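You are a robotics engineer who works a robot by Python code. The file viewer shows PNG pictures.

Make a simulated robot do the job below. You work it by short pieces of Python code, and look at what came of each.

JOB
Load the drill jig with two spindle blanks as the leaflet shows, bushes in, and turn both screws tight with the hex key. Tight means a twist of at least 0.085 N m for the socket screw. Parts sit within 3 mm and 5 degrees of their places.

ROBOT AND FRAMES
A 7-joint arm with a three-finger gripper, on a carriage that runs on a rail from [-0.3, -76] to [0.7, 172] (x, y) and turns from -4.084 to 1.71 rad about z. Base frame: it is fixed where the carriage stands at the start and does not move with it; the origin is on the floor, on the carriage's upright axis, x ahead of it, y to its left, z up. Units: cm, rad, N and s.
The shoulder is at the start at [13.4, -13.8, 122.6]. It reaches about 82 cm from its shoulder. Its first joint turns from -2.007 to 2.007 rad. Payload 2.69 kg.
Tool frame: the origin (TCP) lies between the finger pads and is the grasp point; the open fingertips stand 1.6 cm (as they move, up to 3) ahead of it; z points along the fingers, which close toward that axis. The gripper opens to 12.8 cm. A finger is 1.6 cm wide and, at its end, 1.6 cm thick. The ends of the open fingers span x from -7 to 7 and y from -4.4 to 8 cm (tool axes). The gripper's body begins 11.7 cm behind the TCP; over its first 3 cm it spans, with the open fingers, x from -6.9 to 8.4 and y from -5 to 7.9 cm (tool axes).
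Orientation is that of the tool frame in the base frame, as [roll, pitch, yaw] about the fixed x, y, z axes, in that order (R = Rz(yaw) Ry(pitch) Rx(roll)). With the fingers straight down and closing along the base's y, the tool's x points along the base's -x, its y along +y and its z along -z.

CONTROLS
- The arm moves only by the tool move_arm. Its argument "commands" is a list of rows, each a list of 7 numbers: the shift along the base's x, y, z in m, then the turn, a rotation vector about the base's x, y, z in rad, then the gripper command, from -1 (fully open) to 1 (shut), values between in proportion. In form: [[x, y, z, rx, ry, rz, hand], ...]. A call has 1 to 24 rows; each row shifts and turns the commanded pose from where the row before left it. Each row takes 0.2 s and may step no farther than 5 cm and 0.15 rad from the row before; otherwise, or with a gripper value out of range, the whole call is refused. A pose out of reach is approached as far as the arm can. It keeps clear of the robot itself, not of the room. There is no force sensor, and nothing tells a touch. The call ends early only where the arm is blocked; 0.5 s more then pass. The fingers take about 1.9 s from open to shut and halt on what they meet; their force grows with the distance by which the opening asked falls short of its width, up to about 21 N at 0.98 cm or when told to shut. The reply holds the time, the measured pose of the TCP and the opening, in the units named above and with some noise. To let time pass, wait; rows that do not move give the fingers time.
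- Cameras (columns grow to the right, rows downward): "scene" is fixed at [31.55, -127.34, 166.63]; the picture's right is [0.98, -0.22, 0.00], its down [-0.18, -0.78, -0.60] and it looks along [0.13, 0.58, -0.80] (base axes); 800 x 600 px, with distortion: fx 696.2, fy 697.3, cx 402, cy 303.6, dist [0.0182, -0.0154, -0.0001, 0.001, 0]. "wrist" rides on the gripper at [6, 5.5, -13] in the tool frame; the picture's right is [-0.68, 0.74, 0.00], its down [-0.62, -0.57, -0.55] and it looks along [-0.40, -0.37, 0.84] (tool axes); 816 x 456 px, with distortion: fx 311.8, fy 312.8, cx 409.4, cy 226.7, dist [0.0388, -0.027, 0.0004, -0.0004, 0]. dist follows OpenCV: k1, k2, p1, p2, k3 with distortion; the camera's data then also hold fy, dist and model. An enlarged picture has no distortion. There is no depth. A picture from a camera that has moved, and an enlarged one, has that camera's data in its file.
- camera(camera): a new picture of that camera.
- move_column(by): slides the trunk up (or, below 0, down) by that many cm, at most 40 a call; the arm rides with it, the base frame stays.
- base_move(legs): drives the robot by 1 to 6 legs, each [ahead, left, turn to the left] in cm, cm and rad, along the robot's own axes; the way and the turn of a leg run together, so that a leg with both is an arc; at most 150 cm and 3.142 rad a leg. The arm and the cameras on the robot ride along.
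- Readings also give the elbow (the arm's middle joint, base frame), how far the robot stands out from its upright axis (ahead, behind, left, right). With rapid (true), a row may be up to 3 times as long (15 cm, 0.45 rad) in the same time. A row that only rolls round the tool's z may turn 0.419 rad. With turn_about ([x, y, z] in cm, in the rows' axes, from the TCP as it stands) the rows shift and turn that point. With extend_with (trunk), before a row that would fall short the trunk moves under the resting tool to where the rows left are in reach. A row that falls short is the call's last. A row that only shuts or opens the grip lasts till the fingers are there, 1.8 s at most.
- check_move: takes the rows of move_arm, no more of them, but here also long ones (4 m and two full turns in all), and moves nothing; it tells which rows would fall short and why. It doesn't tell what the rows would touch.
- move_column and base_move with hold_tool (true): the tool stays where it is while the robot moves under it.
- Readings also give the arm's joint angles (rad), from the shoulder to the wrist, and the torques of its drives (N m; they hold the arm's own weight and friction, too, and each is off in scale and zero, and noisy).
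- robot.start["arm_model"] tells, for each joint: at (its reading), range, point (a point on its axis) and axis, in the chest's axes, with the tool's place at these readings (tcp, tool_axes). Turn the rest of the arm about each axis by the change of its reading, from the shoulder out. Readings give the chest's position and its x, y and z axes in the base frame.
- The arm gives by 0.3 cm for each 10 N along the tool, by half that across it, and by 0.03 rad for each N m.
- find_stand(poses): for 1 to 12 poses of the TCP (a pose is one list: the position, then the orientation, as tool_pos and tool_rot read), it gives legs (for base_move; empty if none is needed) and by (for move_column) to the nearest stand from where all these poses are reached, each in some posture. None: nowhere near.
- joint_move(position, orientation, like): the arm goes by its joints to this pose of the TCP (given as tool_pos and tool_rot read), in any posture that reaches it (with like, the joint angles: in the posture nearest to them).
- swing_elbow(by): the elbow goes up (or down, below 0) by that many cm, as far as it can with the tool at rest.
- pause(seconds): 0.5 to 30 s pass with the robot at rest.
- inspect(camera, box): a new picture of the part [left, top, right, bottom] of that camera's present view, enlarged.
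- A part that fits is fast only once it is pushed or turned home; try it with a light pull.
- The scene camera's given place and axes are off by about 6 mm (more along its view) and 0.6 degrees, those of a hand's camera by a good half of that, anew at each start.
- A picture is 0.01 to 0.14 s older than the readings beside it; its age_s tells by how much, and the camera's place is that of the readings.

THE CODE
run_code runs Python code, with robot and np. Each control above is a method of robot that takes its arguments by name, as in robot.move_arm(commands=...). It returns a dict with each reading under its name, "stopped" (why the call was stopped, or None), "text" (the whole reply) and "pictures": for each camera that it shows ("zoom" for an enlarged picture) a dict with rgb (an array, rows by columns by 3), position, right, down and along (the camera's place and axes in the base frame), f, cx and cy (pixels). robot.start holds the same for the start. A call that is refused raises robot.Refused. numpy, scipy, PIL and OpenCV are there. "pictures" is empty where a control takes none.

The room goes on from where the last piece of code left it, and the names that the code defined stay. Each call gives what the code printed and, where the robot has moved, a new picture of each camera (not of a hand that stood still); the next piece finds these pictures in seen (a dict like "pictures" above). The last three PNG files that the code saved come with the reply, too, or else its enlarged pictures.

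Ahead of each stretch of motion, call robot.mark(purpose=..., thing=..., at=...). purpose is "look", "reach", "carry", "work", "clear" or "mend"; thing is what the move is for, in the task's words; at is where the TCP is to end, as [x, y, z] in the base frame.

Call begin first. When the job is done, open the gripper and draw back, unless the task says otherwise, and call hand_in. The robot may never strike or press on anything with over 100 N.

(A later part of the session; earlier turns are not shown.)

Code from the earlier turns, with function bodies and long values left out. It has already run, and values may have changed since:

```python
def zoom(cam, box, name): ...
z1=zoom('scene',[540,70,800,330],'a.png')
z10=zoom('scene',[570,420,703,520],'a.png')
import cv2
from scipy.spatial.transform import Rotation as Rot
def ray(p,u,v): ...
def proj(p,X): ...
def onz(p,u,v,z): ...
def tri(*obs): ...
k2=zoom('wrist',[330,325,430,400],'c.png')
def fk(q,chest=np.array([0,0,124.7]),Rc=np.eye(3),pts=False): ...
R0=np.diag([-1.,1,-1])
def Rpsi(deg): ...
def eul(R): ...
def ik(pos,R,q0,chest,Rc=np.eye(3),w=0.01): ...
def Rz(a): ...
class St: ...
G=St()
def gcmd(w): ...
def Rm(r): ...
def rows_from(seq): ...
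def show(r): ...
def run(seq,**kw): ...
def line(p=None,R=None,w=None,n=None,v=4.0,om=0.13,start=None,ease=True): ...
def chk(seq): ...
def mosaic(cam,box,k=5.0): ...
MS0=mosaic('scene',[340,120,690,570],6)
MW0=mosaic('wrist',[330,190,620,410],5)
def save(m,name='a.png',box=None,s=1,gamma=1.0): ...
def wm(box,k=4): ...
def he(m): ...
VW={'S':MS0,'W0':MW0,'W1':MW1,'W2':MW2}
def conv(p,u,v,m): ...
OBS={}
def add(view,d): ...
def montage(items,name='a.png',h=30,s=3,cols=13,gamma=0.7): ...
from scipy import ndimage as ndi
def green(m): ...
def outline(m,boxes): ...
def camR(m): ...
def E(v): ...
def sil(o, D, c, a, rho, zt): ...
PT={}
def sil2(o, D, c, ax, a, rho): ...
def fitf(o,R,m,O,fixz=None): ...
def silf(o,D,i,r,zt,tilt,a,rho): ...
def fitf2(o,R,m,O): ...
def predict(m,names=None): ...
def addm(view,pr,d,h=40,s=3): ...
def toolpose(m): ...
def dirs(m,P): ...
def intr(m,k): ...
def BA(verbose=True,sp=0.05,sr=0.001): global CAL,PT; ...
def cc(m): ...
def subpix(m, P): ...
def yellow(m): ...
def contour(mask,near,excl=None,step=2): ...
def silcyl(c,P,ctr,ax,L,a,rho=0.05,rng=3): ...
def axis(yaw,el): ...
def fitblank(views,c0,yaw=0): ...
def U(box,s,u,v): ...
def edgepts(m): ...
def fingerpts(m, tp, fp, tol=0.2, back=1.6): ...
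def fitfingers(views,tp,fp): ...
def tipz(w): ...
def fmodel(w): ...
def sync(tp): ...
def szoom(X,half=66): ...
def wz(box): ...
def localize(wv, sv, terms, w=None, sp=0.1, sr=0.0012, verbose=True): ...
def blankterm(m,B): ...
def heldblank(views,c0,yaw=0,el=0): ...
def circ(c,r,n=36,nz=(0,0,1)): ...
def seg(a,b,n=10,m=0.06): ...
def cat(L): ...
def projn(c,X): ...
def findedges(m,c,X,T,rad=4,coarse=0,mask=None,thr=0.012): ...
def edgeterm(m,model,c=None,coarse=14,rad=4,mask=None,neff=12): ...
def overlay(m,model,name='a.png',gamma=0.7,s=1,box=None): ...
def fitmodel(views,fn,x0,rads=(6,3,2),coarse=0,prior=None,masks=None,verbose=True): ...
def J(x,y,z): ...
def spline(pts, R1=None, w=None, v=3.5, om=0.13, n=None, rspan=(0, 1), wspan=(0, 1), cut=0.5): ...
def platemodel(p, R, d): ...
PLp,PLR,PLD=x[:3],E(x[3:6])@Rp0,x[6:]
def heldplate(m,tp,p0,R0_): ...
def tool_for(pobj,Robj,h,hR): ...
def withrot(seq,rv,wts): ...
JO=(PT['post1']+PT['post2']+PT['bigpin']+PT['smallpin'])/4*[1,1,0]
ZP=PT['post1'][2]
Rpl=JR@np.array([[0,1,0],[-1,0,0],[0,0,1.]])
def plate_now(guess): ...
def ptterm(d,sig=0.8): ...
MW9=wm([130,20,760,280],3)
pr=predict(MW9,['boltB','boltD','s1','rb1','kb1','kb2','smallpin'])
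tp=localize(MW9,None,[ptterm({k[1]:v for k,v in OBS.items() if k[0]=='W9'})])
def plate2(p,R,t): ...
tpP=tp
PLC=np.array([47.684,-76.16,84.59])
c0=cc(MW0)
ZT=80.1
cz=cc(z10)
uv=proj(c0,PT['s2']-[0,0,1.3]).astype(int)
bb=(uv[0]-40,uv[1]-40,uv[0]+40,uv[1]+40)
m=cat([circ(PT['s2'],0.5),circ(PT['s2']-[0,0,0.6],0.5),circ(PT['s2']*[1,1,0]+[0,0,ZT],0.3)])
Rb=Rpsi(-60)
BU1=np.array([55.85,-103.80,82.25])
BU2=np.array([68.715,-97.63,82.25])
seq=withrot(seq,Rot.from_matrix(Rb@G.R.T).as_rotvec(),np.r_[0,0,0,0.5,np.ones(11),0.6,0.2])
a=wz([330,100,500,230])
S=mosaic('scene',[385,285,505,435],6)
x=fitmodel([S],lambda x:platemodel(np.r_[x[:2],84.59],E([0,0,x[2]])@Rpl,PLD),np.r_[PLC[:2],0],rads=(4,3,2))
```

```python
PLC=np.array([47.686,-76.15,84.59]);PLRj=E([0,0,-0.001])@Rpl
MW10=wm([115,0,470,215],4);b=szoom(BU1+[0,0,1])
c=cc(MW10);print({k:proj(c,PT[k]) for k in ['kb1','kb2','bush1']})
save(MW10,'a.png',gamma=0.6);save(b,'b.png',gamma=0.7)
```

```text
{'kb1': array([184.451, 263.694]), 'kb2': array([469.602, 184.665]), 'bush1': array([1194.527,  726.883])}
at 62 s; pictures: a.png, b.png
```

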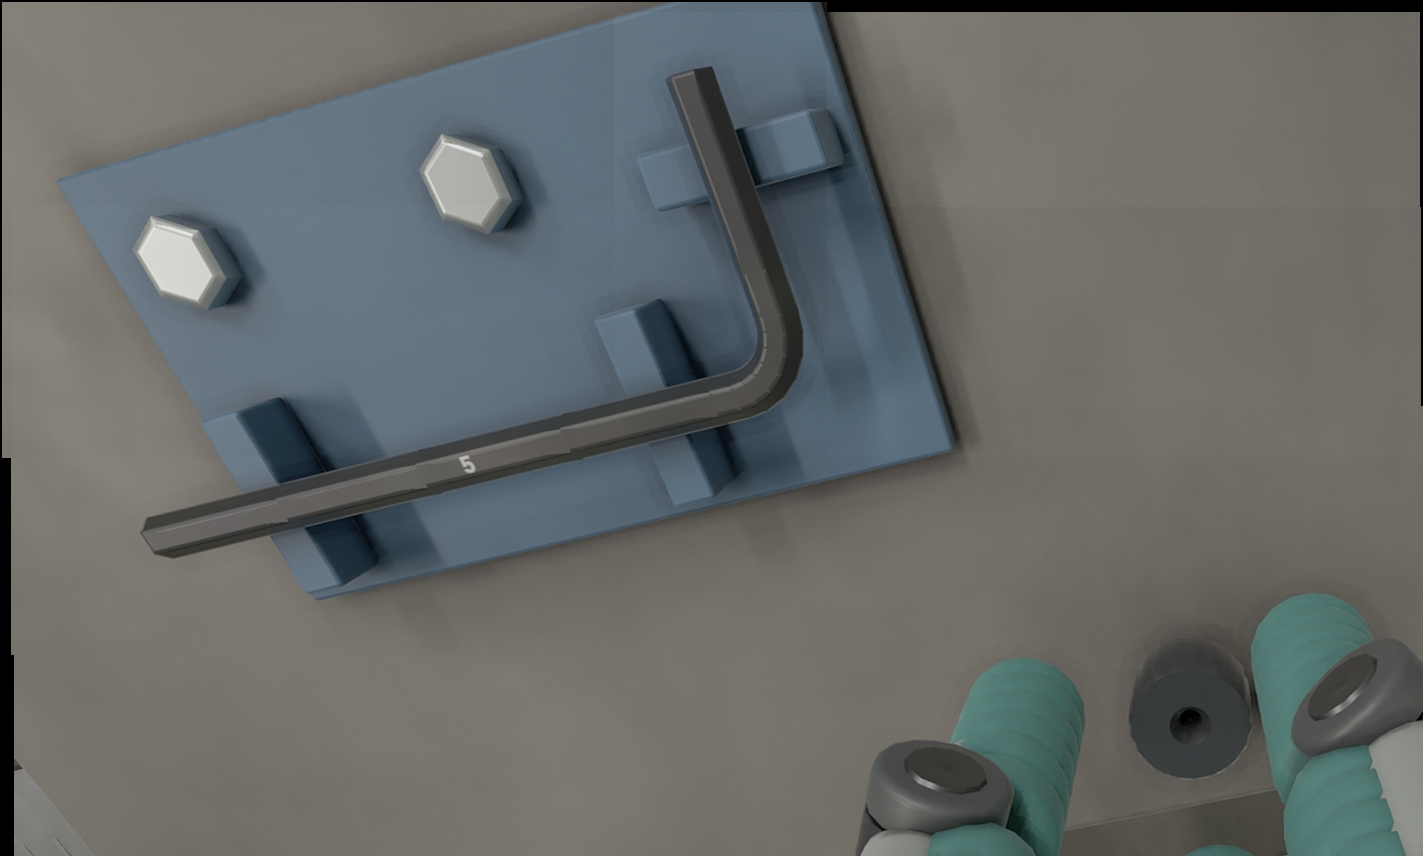

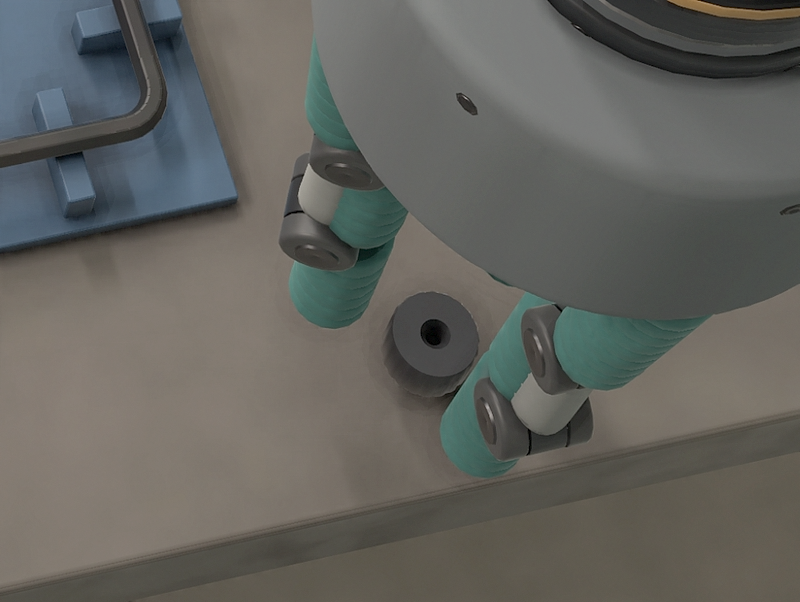

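```python
VW['W10']=MW10;add('W10',dict(kb1=(179.5,262),kb2=(465,184),bush1=(1190.5,725.5)))
tp=localize(MW10,b,[ptterm({k[1]:v for k,v in OBS.items() if k[0]=='W10'})])
x=fitmodel([MW10,b,MS0],lambda x:cat([circ(x[:3],x[3]),circ(x[:3],x[4])]),np.r_[BU1,0.87,0.3],rads=(4,3,2));BU1=x[:3];RB=x[3:5]
print('bush in tool',tp[1].T@(BU1-tp[0]))
sync(tp);g=BU1*[1,1,0]+[0,0,84.02]
r=run(line(g,R=Rb,n=3)+[(g,Rb,2.9),(g,Rb,2.2),(g,Rb,1.6),(g,Rb,1.1),(g,Rb,1.1)])
a=wz([340,120,476,220]);fitfingers([a],toolpose(a),fmodel(1.75))
def heldcirc(m,z0,rs,c0=(0,0),verbose=True):
    # centre of concentric circles (normal along the tool axis) in the tool frame
    p,R=m.get('tfit') or toolpose(m)
    x=fitmodel([m],lambda x:cat([circ(p+R@x,r_,nz=R[:,2]) for r_ in rs]),np.r_[c0,z0],rads=(5,3,2),coarse=8,prior=[1,1,0.1],verbose=verbose);return x
hb=heldcirc(a,1.77,RB);save(a,'a.png',gamma=0.6)
```

```text
tool [  55.784 -103.849   85.705] rot vs cmd [ 0.009  0.006 -0.001] cmd [  55.85 -103.8    85.75] corr [ 0.054 -0.093 -0.056  0.008  0.001 -0.002] cost 16.4
fit [  55.862 -103.793   82.25     0.844    0.296] med 0.24 [57, 72, 68]
bush in tool [-0.028  0.096  3.455]
t 64.4 pos [  55.94 -103.65   83.94] cmd [  55.862 -103.793   84.02 ] drot [-0.01  -0.003  0.001] w 1.77 stopped None
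  q [ 0.178  0.445  0.939  1.52  -0.215  0.785  0.229] tau [ -0.47  -1.25 -16.65  -3.13   0.37   0.25   0.02] elbow [41.42, -93.35, 127.8] chest [-0.19, -75.67, 113.72]
fingers r,ztip,lean [ 1.629  2.666 -0.021] rms 0.007 179
fit [-0.067 -0.085  1.873] med 0.21 [34]
at 64 s; pictures: scene, wrist, a.png
```

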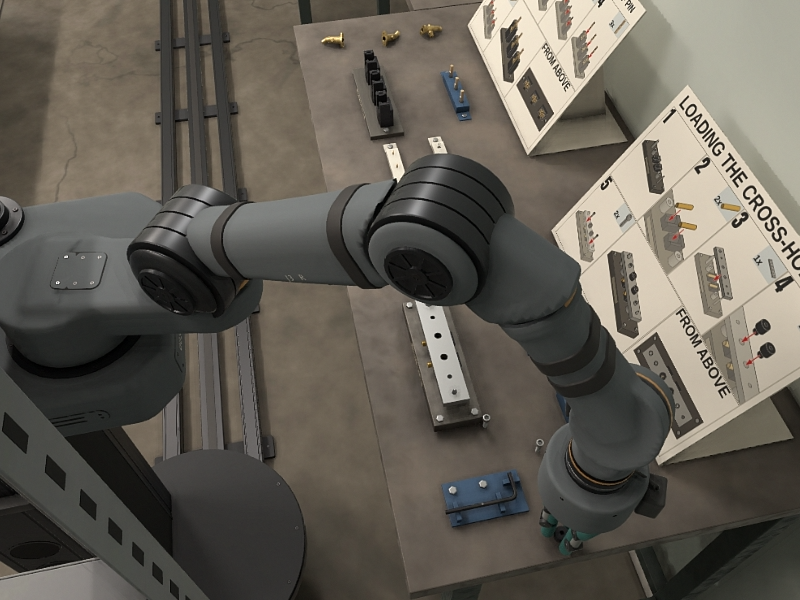

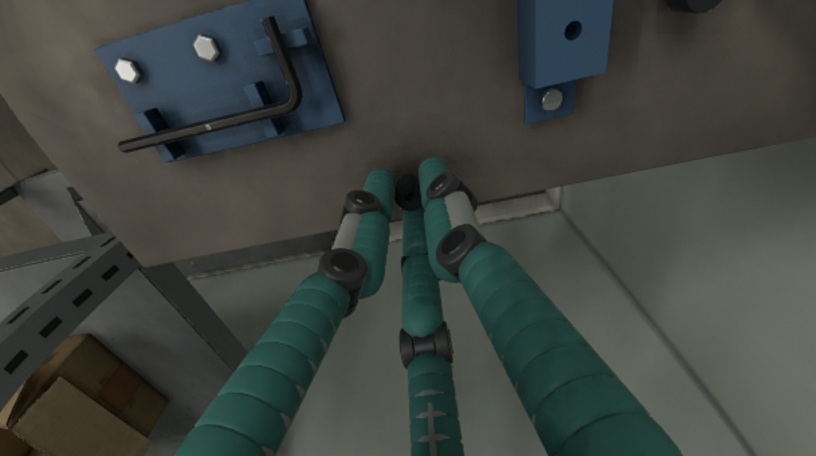

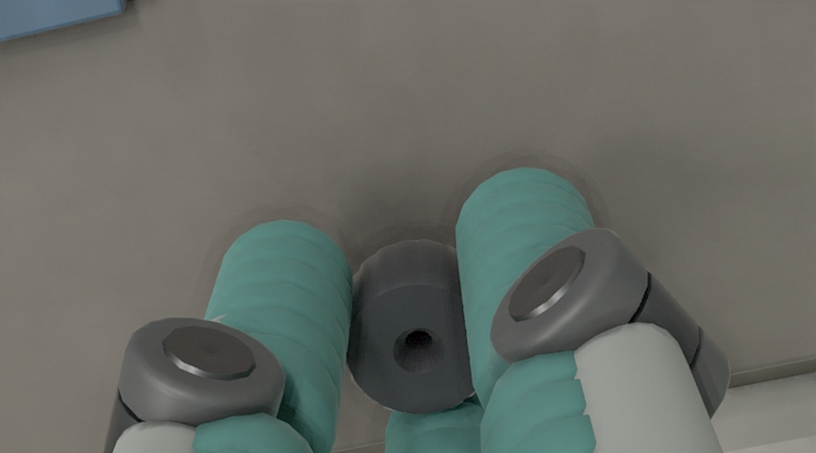

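```python
def P_(x,y=0,z=0): return PLC+PLRj@np.array([x,y,z])
PMJ=platemodel(PLC,PLRj,PLD)
robot.mark(purpose='carry',thing='bush',at=[float(v) for v in P_(1.8,0,2.9)])
G.p=np.array([55.87,-103.78,83.95]);G.R=E([-0.009,-0.003,0])@G.R
h=P_(1.8,0,4.3)
r=run(spline([G.p+[0,0,7.2],h+[0,0,2.3],h],R0,v=3.8,rspan=(0.12,0.9)))
def jiglook(w,box=(250,20,660,250)):
    a=wm(list(box),3);b=szoom(G.p-[0,0,2.5]);tp=localize(a,b,[edgeterm(a,PMJ,mask=handmask(a))],w=w);return a,b,tp
def handmask(m):
    # everything of the hand in a wrist picture: fingers with knuckles, by their convex outline around the green parts
    g=ndi.binary_opening(green(m),iterations=2);k=max(3,int(0.045*m['f']));return cv2.morphologyEx(g.astype(np.uint8),cv2.MORPH_CLOSE,cv2.getStructuringElement(cv2.MORPH_ELLIPSE,(k,2*k))).astype(bool)
a,b,tp=jiglook(1.68);hb=heldcirc(a,1.69,RB)
overlay(a,PMJ,'a.png');save(b,'b.png',gamma=0.6)
```

```text
t 67.7 pos [ 47.65 -78.03  88.88] cmd [ 47.675 -77.95   88.89 ] drot [ 0.005  0.005 -0.001] w 1.77 stopped None
  q [-0.154  0.328  0.464  2.346 -0.082  0.387 -0.288] tau [ -0.08  -0.6  -11.06  -1.47   0.4    0.12  -0.03] elbow [37.2, -75.86, 138.03] chest [-0.19, -75.67, 113.72]
tool [ 47.693 -77.861  88.874] rot vs cmd [ 0.008  0.004 -0.   ] cmd [ 47.675 -77.95   88.89 ] corr [ 0.048  0.024 -0.039  0.     0.001  0.001] cost 16.2
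fit [-0.05  -0.059  1.81 ] med 0.21 [39]
at 68 s; pictures: scene, wrist, a.png, b.png
```

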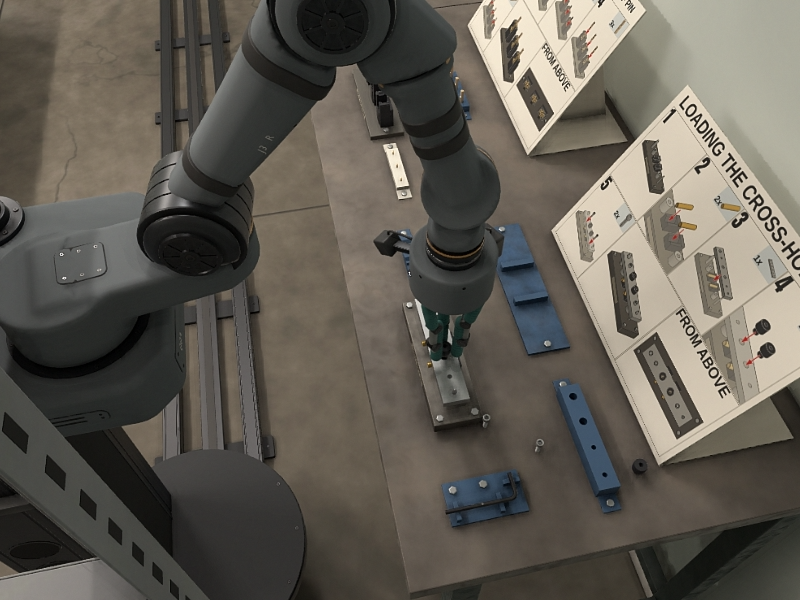

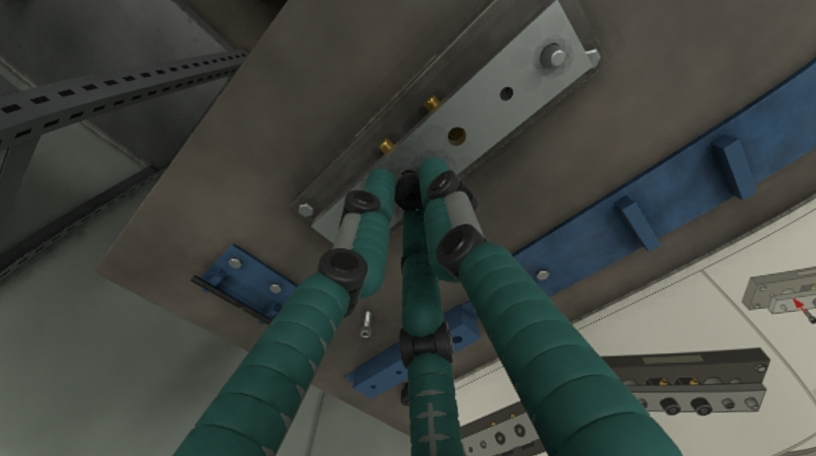

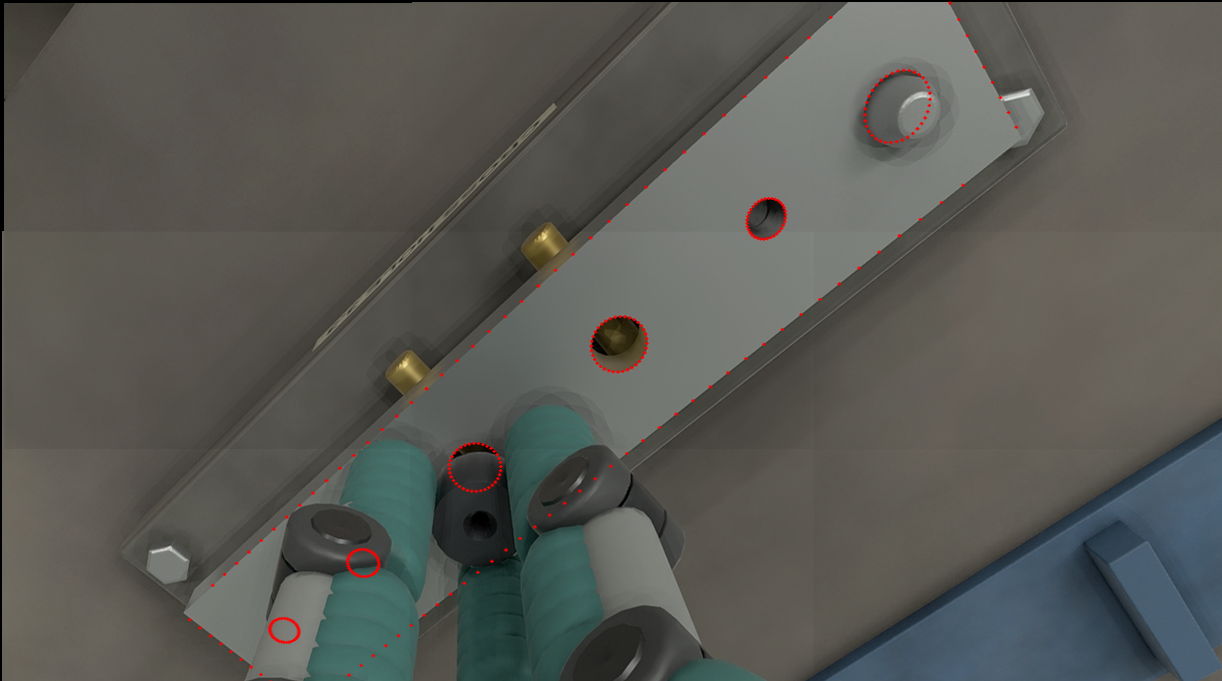

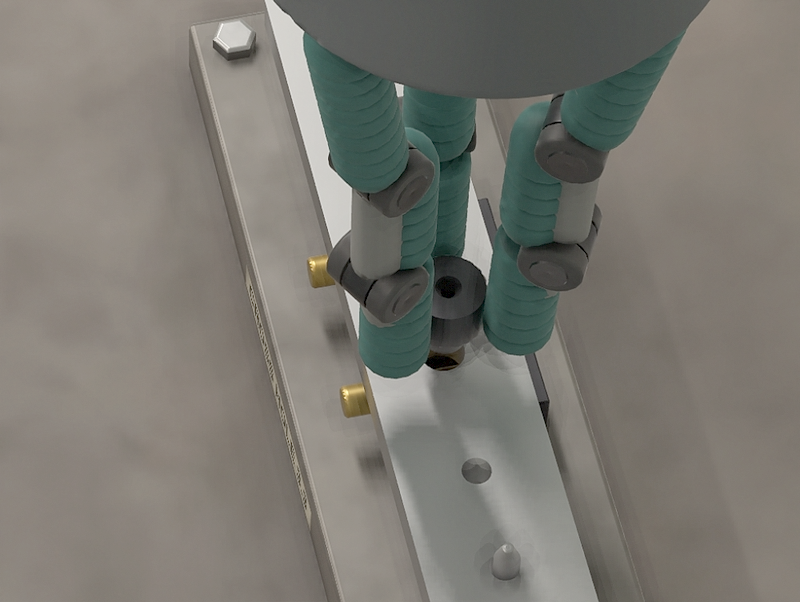

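```python
def bushfit(a,b,tp,z0=1.69):
    p,R=tp;x=fitmodel([a,b],lambda x:cat([circ(p+R@x,r_,nz=R[:,2]) for r_ in RB]),[0,0,z0],rads=(5,3,2),coarse=4);print('bush top in tool',x,'bottom',p+R@(x+[0,0,2.15]));return x
hb=bushfit(a,b,tp)
sync(tp);tgt=P_(1.8,0,0.08)-R0@(hb+[0,0,2.15]);print(tgt)
r=run(line(tgt,R=R0,n=2)+[(tgt,R0,G.w)])
a,b,tp=jiglook(1.68);hb=bushfit(a,b,tp);print(P_(1.8))
save(b,'b.png',gamma=0.6)
```

```text
fit [-0.009 -0.017  1.691] med 0.26 [39, 46]
bush top in tool [-0.009 -0.017  1.691] bottom [ 47.689 -77.849  85.034]
[ 47.666 -77.933  88.511]
t 68.5 pos [ 47.82 -77.94  88.59] cmd [ 47.666 -77.933  88.511] drot [-0.004 -0.004 -0.002] w 1.77 stopped None
  q [-0.164  0.339  0.475  2.354 -0.101  0.354 -0.251] tau [ -0.43  -1.05 -10.9   -1.62   0.37   0.28   0.01] elbow [37.1, -76.32, 137.62] chest [-0.17, -75.67, 113.72]
tool [ 47.704 -77.957  88.566] rot vs cmd [-0.003 -0.006 -0.001] cmd [ 47.666 -77.933  88.511] corr [-0.118 -0.018 -0.143  0.001  0.    -0.001] cost 14.2
fit [-0.004 -0.025  1.716] med 0.29 [41, 46]
bush top in tool [-0.004 -0.025  1.716] bottom [ 47.73  -77.994  84.7  ]
[ 47.675 -77.95   84.59 ]
at 68 s; pictures: scene, wrist, b.png
```

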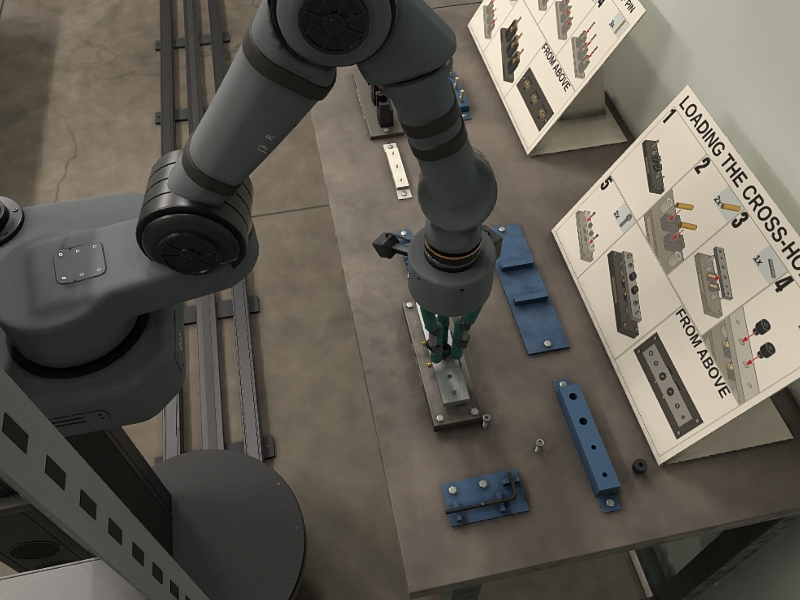

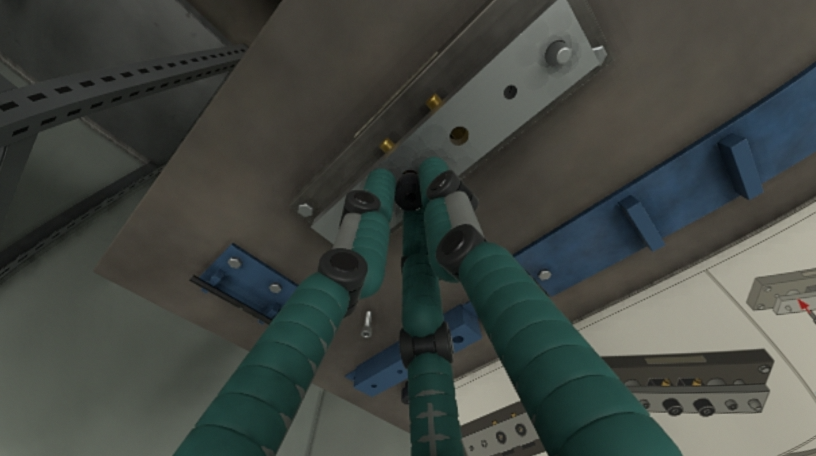

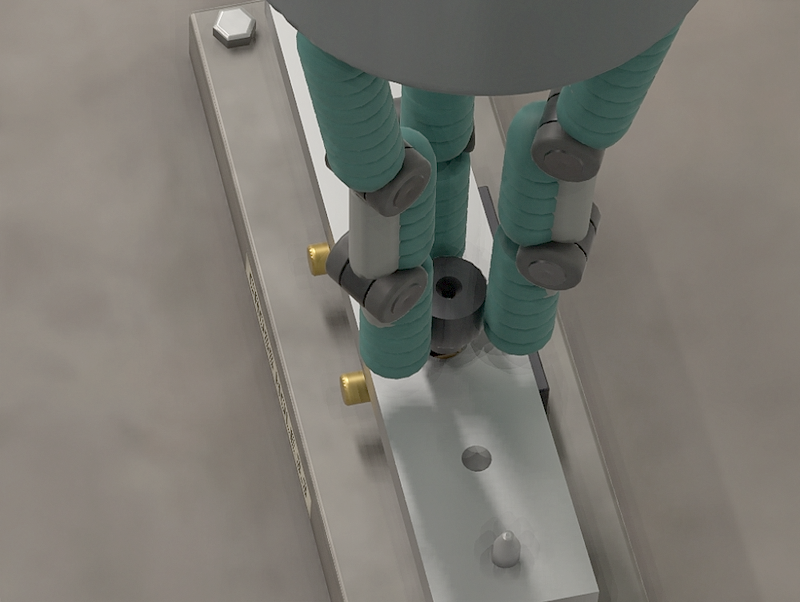

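```python
e=P_(1.8)-(tp[0]+tp[1]@(hb+[0,0,2.15]));G.p=tp[0].copy()
t1=G.p+[0.8*e[0],0.8*e[1],-0.05];t2=t1+[0,0,-0.45]
r=run([(t1,G.R,G.w)]+line(t2,n=3,start=(t1,G.R,G.w)))
a,b,tp=jiglook(1.68);hb=bushfit(a,b,tp);print(P_(1.8))
save(b,'b.png',gamma=0.6)
```

```text
t 69.5 pos [ 47.58 -77.94  88.02] cmd [ 47.661 -77.921  88.066] drot [-0.004 -0.003  0.001] w 1.77 stopped None
  q [-0.166  0.342  0.492  2.36  -0.096  0.328 -0.246] tau [ -0.69  -0.69 -10.93  -1.33   0.45   0.06   0.02] elbow [37.68, -76.11, 137.4] chest [-0.19, -75.67, 113.72]
tool [ 47.632 -77.913  87.992] rot vs cmd [-0.004 -0.003 -0.001] cmd [ 47.661 -77.921  88.066] corr [-0.069  0.004 -0.012  0.     0.     0.001] cost 14.9
fit [-0.006 -0.017  1.695] med 0.25 [40, 46]
bush top in tool [-0.006 -0.017  1.695] bottom [ 47.649 -77.946  84.147]
[ 47.675 -77.95   84.59 ]
at 70 s; pictures: scene, wrist, b.png
```

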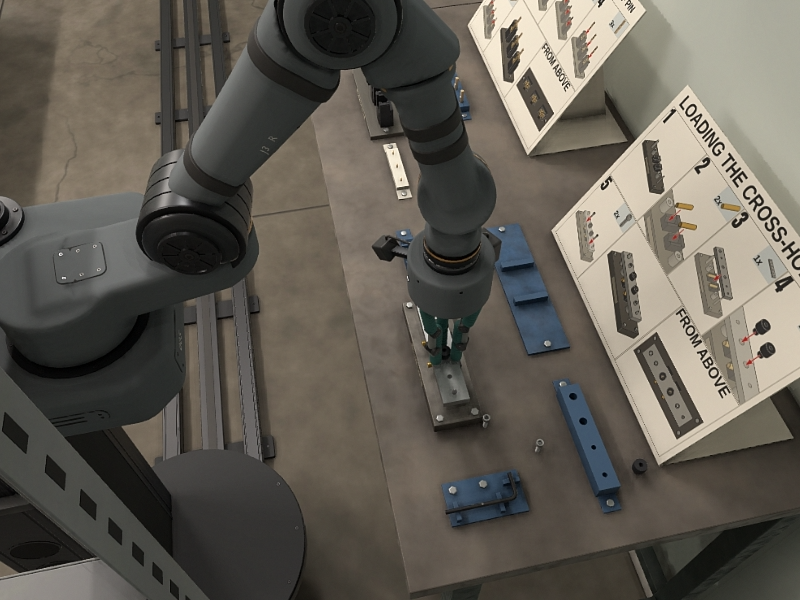

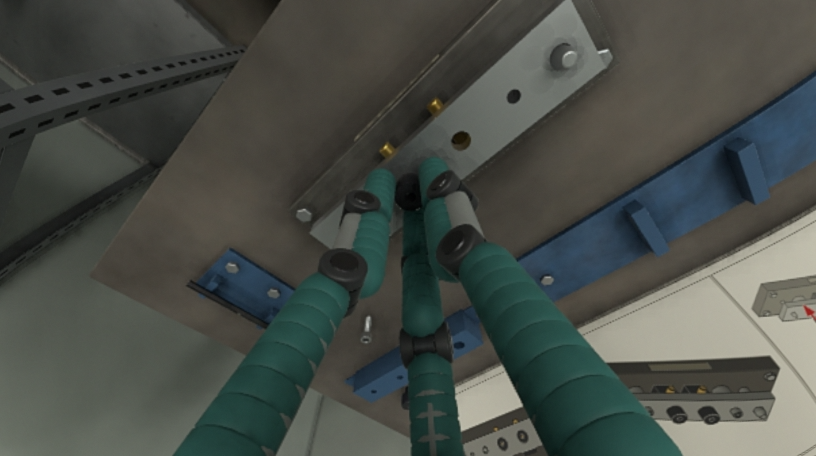

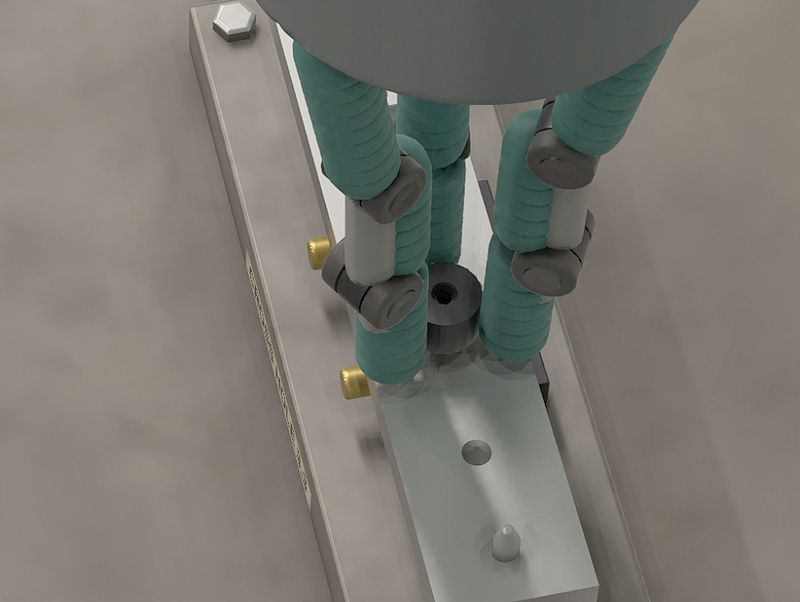

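```python
G.p=tp[0].copy();t2=G.p+[0.015,0,-0.72]
r=run(line(t2,n=3)+[(t2,G.R,G.w)])
a,b,tp=jiglook(1.68);hb=bushfit(a,b,tp);print(P_(1.8))
save(b,'b.png',gamma=0.6)
```

```text
t 70.4 pos [ 47.59 -77.92  87.52] cmd [ 47.647 -77.913  87.272] drot [-0.004 -0.004  0.001] w 1.77 stopped None
  q [-0.168  0.344  0.513  2.36  -0.091  0.304 -0.237] tau [ -0.25  -0.68 -10.04  -0.94   0.29   0.21   0.07] elbow [38.08, -76.07, 137.38] chest [-0.21, -75.7, 113.73]
tool [ 47.643 -77.917  87.512] rot vs cmd [-0.004 -0.005 -0.   ] cmd [ 47.647 -77.913  87.272] corr [-0.036 -0.016 -0.047  0.001  0.    -0.   ] cost 15.9
fit [-0.007 -0.023  1.711] med 0.24 [40, 44]
bush top in tool [-0.007 -0.023  1.711] bottom [ 47.671 -77.955  83.651]
[ 47.675 -77.95   84.59 ]
at 70 s; pictures: scene, wrist, b.png
```

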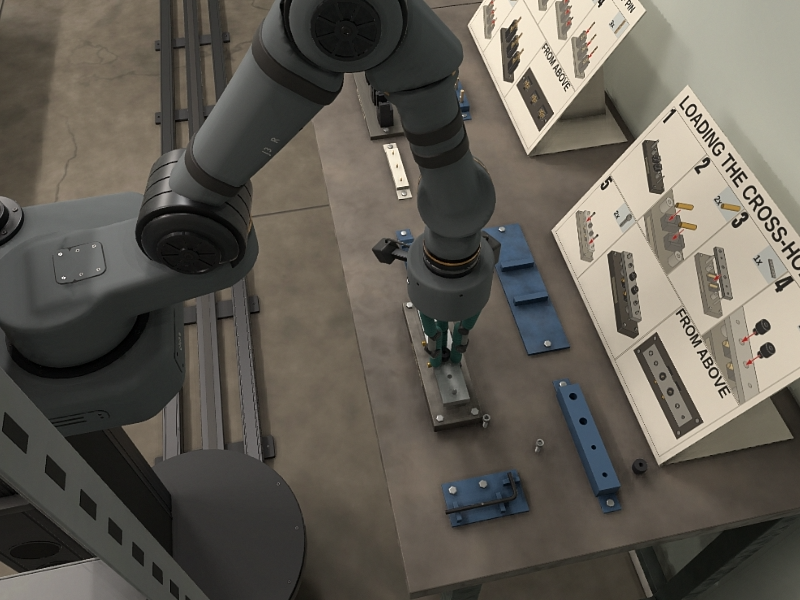

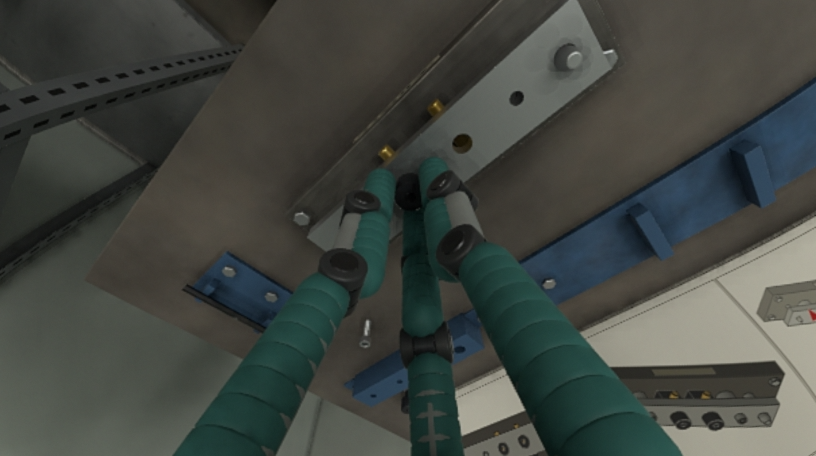

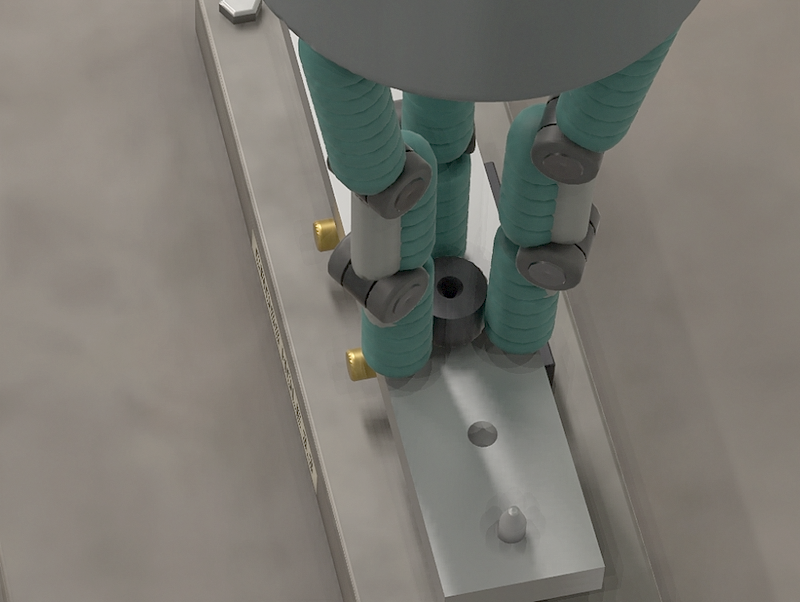

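```python
tpS=tp
rel=[(G.p+[0,0,0.15],G.R,1.9),(G.p+[0,0,0.24],G.R,2.7),(G.p+[0,0,0.24],G.R,2.7)]
sv=(G.p.copy(),G.R.copy(),G.w);G.p=G.p+[0,0,0.24];G.w=2.7
seq=spline([G.p+[0,0,3.6],BU2+[-0.6,0.3,7.5],BU2+[0,0,3.5]],R0,v=4.2)
G.p,G.R,G.w=sv
print(len(seq),np.array([s[0] for s in seq]))
print(robot.check_move(commands=rows_from(rel+seq+line(BU2+[0,0,1.69],start=seq[-1],n=2)))['text'])
print(ik(BU2+[0,0,1.69],R0,np.array(G.last['joint angles']),np.array(G.last['chest position'])))
```

```text
11 [[ 47.771 -78.03   89.711]
 [ 49.184 -79.371  90.991]
 [ 51.334 -81.41   90.867]
 [ 53.854 -83.801  90.699]
 [ 56.657 -86.46   90.512]
 [ 59.565 -89.219  90.319]
 [ 62.368 -91.878  90.132]
 [ 64.888 -94.269  89.965]
 [ 67.024 -96.282  89.629]
 [ 68.316 -97.397  87.914]
 [ 68.715 -97.63   85.75 ]]
every row is in reach
(array([ 0.269,  0.087,  1.269,  0.752, -0.371,  1.321, -0.726]), np.float64(6.626144904839863e-05))
at 70 s; pictures: scene, wrist
```

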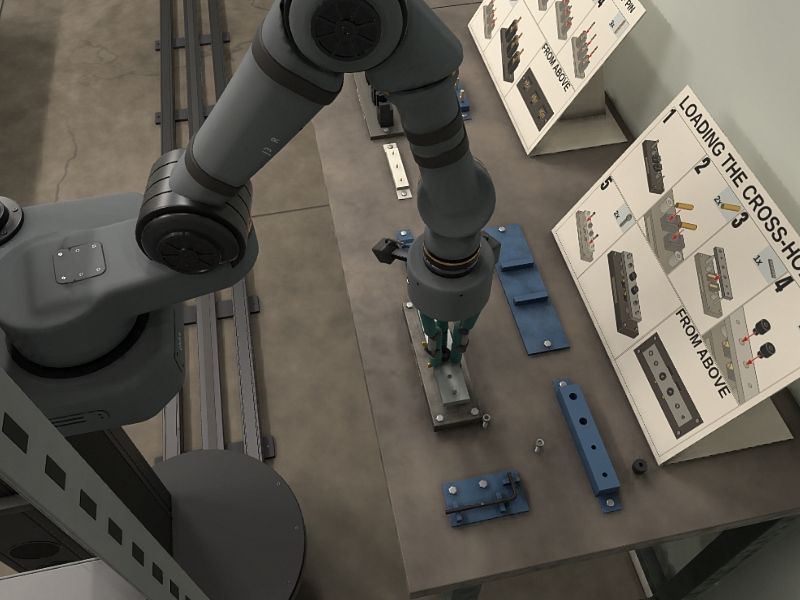

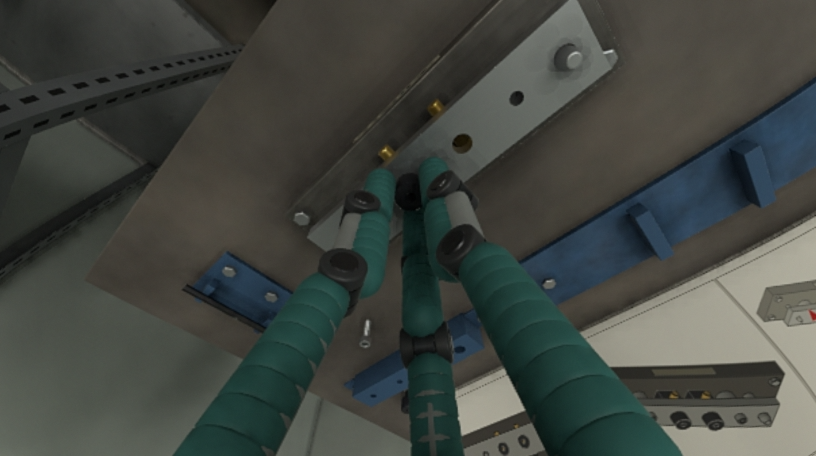

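```python
robot.mark(purpose='clear',thing='bush',at=[47.65,-77.9,90.5])
run(rel)
robot.mark(purpose='reach',thing='bush',at=[68.7,-97.6,83.95])
r=run(spline([G.p+[0,0,4.2],BU2+[-0.3,0.2,7.8],BU2+[0,0,3.5]],R0,v=4.0))
a=wm([250,20,660,250],3);b=szoom(BU2+[0,0,1])
BM=lambda X:cat([circ(X,RB[0]),circ(X,RB[1])])
tp=localize(a,b,[edgeterm(a,BM(BU2),mask=handmask(a))],sp=0.15)
x=fitmodel([a,b,MS0],BM,BU2,rads=(4,3,2));print('in tool',tp[1].T@(x-tp[0]))
overlay(a,BM(x),'a.png');save(b,'b.png',gamma=0.7)
```

```text
t 71.2 pos [ 47.67 -77.82  87.61] cmd [ 47.647 -77.913  87.512] drot [-0.004 -0.004  0.001] w 2.68 stopped None
  q [-0.168  0.344  0.51   2.36  -0.093  0.307 -0.239] tau [ -0.31  -0.79 -10.76  -1.49   0.28   0.29   0.02] elbow [37.91, -75.79, 137.06] chest [-0.21, -75.75, 113.71]
t 74.1 pos [ 68.81 -97.62  85.84] cmd [ 68.715 -97.63   85.75 ] drot [-0.002 -0.003  0.001] w 2.68 stopped None
  q [ 0.274  0.079  1.227  0.761 -0.386  1.356 -0.735] tau [ -0.83  -0.74 -19.13  -3.75   0.36   0.14   0.04] elbow [47.5, -89.41, 119.98] chest [-0.23, -75.75, 113.71]
tool [ 68.759 -97.746  85.776] rot vs cmd [-0.004 -0.004 -0.   ] cmd [ 68.715 -97.63   85.75 ] corr [ 0.17  -0.072 -0.14  -0.    -0.    -0.   ] cost 15.0
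fit [ 68.721 -97.631  82.249] med 0.24 [57, 24, 71]
in tool [0.052 0.129 3.526]
at 74 s; pictures: scene, wrist, a.png, b.png
```

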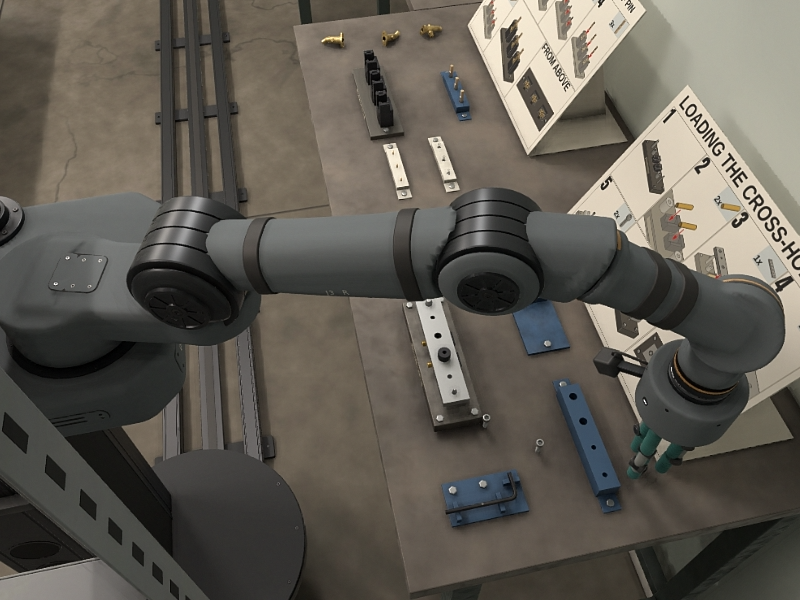

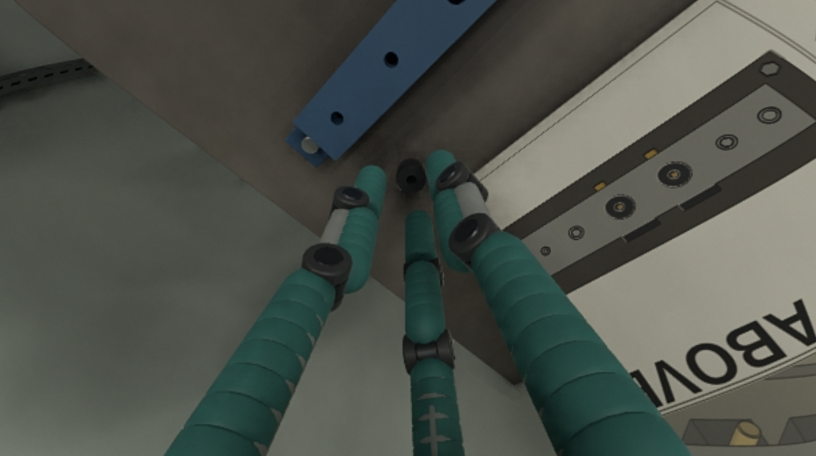

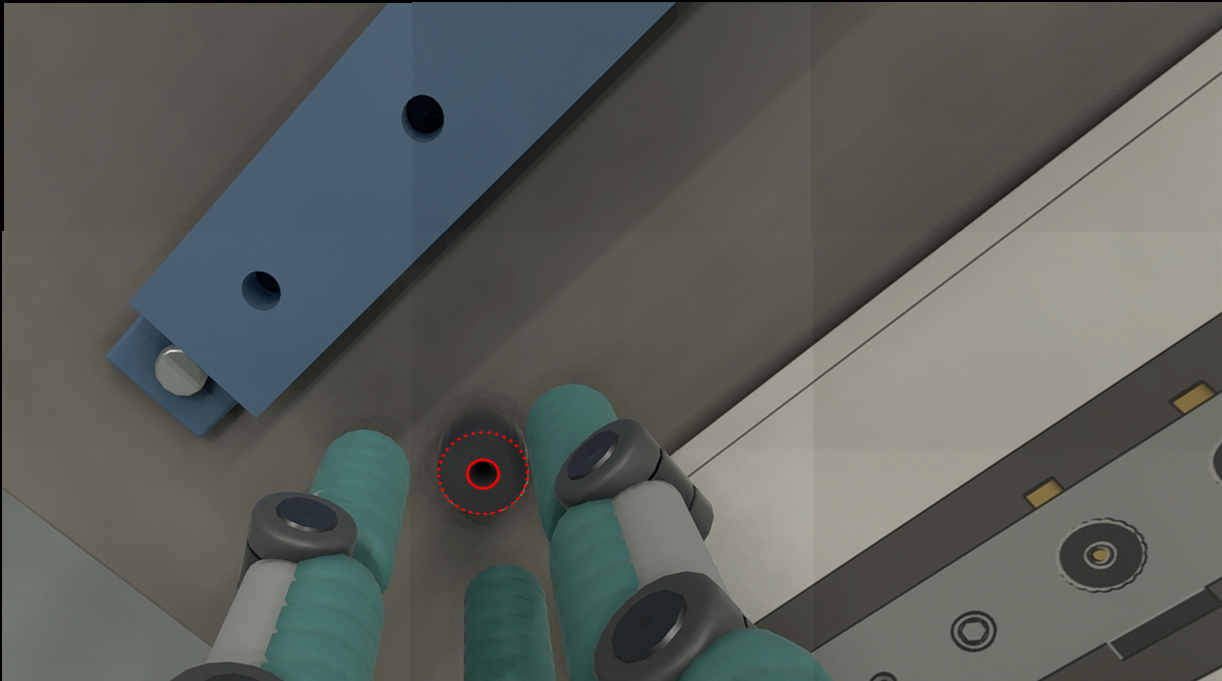

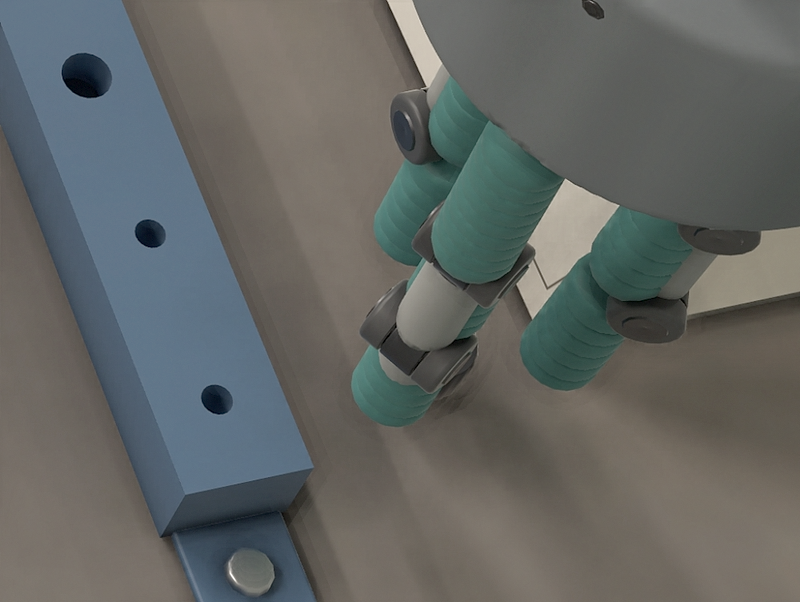

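```python
G.p=tp[0].copy();G.R=E([-0.002,-0.002,0])@G.R;g=np.array([68.72,-97.63,83.96])
r=run(line(g,R=R0,n=3)+[(g,R0,2.7),(g,R0,2.1),(g,R0,1.6),(g,R0,1.1),(g,R0,1.1)])
assert 1.55<r['grip_width']<1.95
robot.mark(purpose='carry',thing='bush',at=[float(v) for v in P_(-1.8,0,2.9)])
h=P_(-1.8,0,4.25)
r=run(spline([G.p+[-0.2,0.1,7.6],h+[0,0,2.6],h],R0,v=3.8))
a,b,tp=jiglook(1.68);hb=bushfit(a,b,tp);print(P_(-1.8))
overlay(a,PMJ,'a.png');save(b,'b.png',gamma=0.6)
```

```text
t 76.4 pos [ 68.82 -97.56  83.94] cmd [ 68.72 -97.63  83.96] drot [-0.004 -0.004 -0.002] w 1.75 stopped None
  q [ 0.267  0.086  1.257  0.775 -0.367  1.3   -0.714] tau [ -0.17  -0.83 -19.16  -4.     0.31   0.21  -0.03] elbow [47.64, -89.77, 119.45] chest [-0.21, -75.75, 113.71]
t 79.7 pos [ 47.72 -74.3   88.88] cmd [ 47.697 -74.35   88.84 ] drot [-0.006 -0.002 -0.002] w 1.75 stopped None
  q [-0.197  0.253  0.459  2.36  -0.11   0.372 -0.133] tau [ -0.04  -1.06 -10.89  -1.48   0.37   0.13  -0.05] elbow [36.69, -73.46, 137.65] chest [-0.22, -75.76, 113.71]
tool [ 47.728 -74.284  88.897] rot vs cmd [-0.005 -0.002 -0.001] cmd [ 47.697 -74.35   88.84 ] corr [ 0.087  0.033 -0.036  0.     0.001 -0.   ] cost 16.8
fit [-0.016 -0.034  1.694] med 0.26 [41, 42]
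bush top in tool [-0.016 -0.034  1.694] bottom [ 47.75  -74.338  85.054]
[ 47.697 -74.35   84.59 ]
at 80 s; pictures: scene, wrist, a.png, b.png
```

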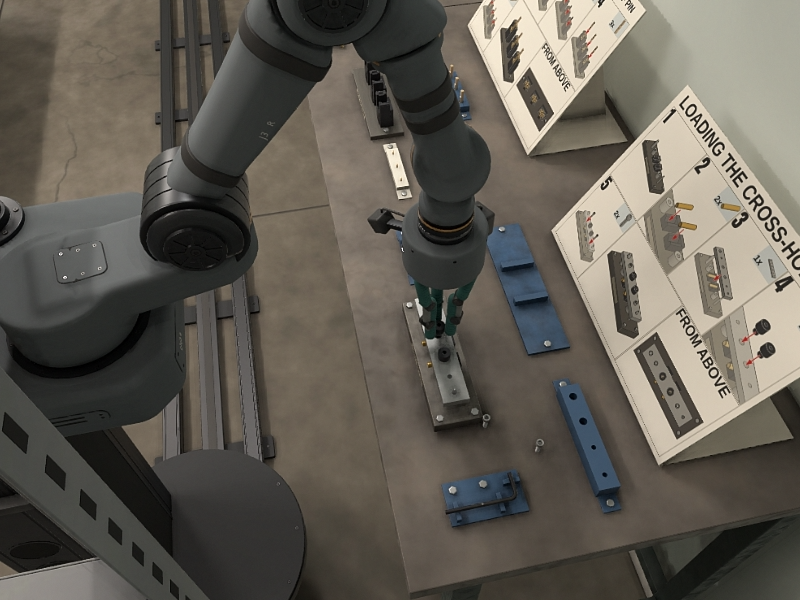

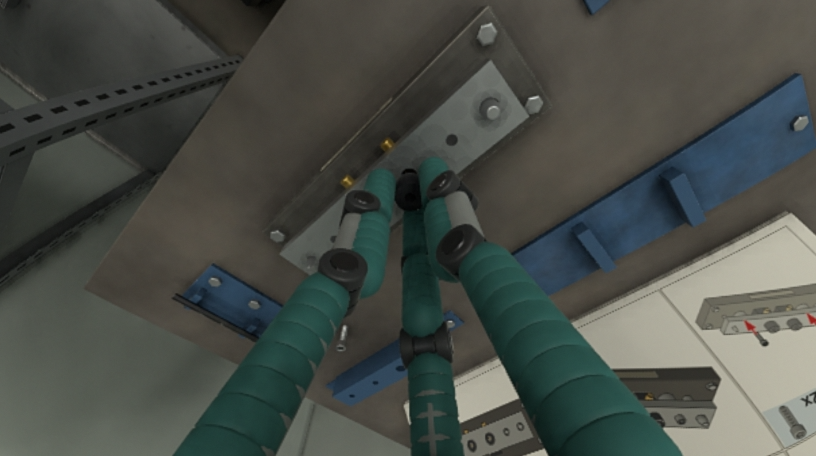

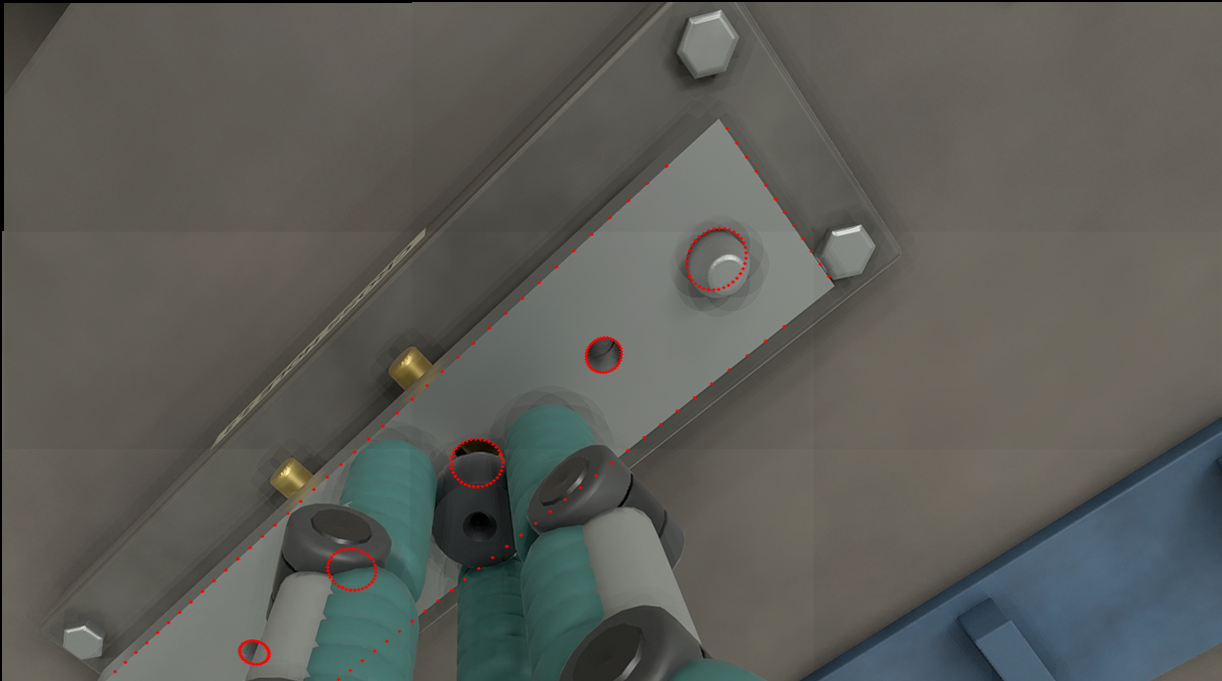

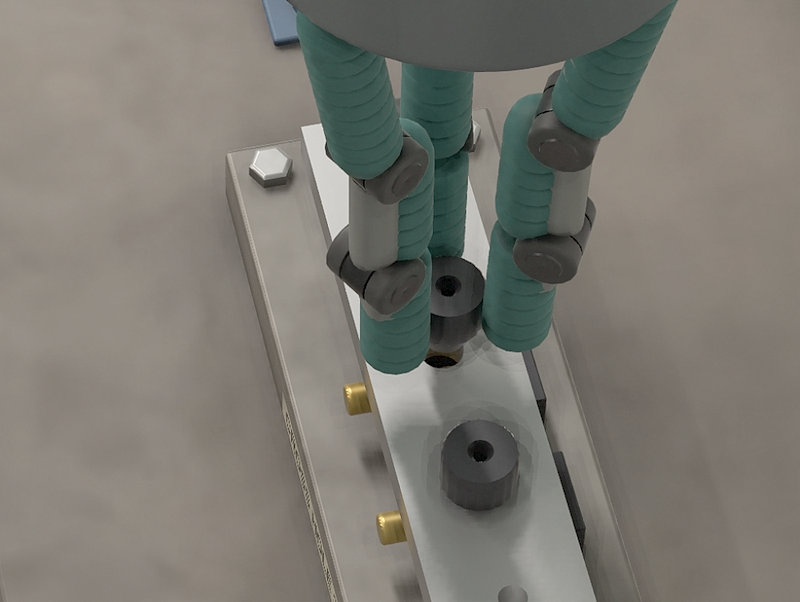

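```python
e=P_(-1.8)-(tp[0]+tp[1]@(hb+[0,0,2.15]));G.p=tp[0].copy()
t1=G.p+[0.9*e[0],0.9*e[1],-0.33];t2=t1+[0,0,-0.5]
r=run([(t1,G.R,G.w)]+line(t2,n=3,start=(t1,G.R,G.w)))
a,b,tp=jiglook(1.68);hb=bushfit(a,b,tp);print(P_(-1.8))
bot=(tp[0]+tp[1]@(hb+[0,0,2.15]))[2]
if bot<84.35:
    G.p=tp[0].copy();t2=G.p+[0,0,83.65-bot-0.2]
    r=run(line(t2,n=3)+[(t2,G.R,G.w)])
    a,b,tp=jiglook(1.68);hb=bushfit(a,b,tp)
save(b,'b.png',gamma=0.6)
```

```text
t 80.8 pos [ 47.51 -74.35  87.96] cmd [ 47.68  -74.295  88.067] drot [-0.006 -0.002  0.001] w 1.75 stopped None
  q [-0.201  0.258  0.489  2.367 -0.103  0.328 -0.119] tau [ -0.24  -1.22 -10.41  -1.09   0.39   0.35  -0.02] elbow [38.01, -73.66, 137.49] chest [-0.2, -75.75, 113.71]
tool [ 47.653 -74.283  88.052] rot vs cmd [-0.006 -0.002 -0.001] cmd [ 47.68  -74.295  88.067] corr [ 0.021  0.026 -0.066  0.     0.    -0.001] cost 8.0
fit [-0.01  -0.03   1.684] med 0.24 [41, 45]
bush top in tool [-0.01  -0.03   1.684] bottom [ 47.669 -74.338  84.218]
[ 47.697 -74.35   84.59 ]
t 81.7 pos [ 47.74 -74.33  87.57] cmd [ 47.653 -74.283  87.284] drot [-0.006 -0.004  0.001] w 1.75 stopped None
  q [-0.202  0.262  0.51   2.368 -0.099  0.3   -0.11 ] tau [-0.46 -1.09 -8.69 -0.96  0.27  0.21  0.07] elbow [38.35, -73.43, 137.09] chest [-0.35, -75.7, 113.78]
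tool [ 47.663 -74.288  87.495] rot vs cmd [-0.006 -0.004 -0.001] cmd [ 47.653 -74.283  87.284] corr [-0.043  0.003 -0.061  0.    -0.    -0.   ] cost 10.9
fit [-0.007 -0.021  1.681] med 0.25 [40, 45]
bush top in tool [-0.007 -0.021  1.681] bottom [ 47.684 -74.331  83.664]
at 82 s; pictures: scene, wrist, b.png
```

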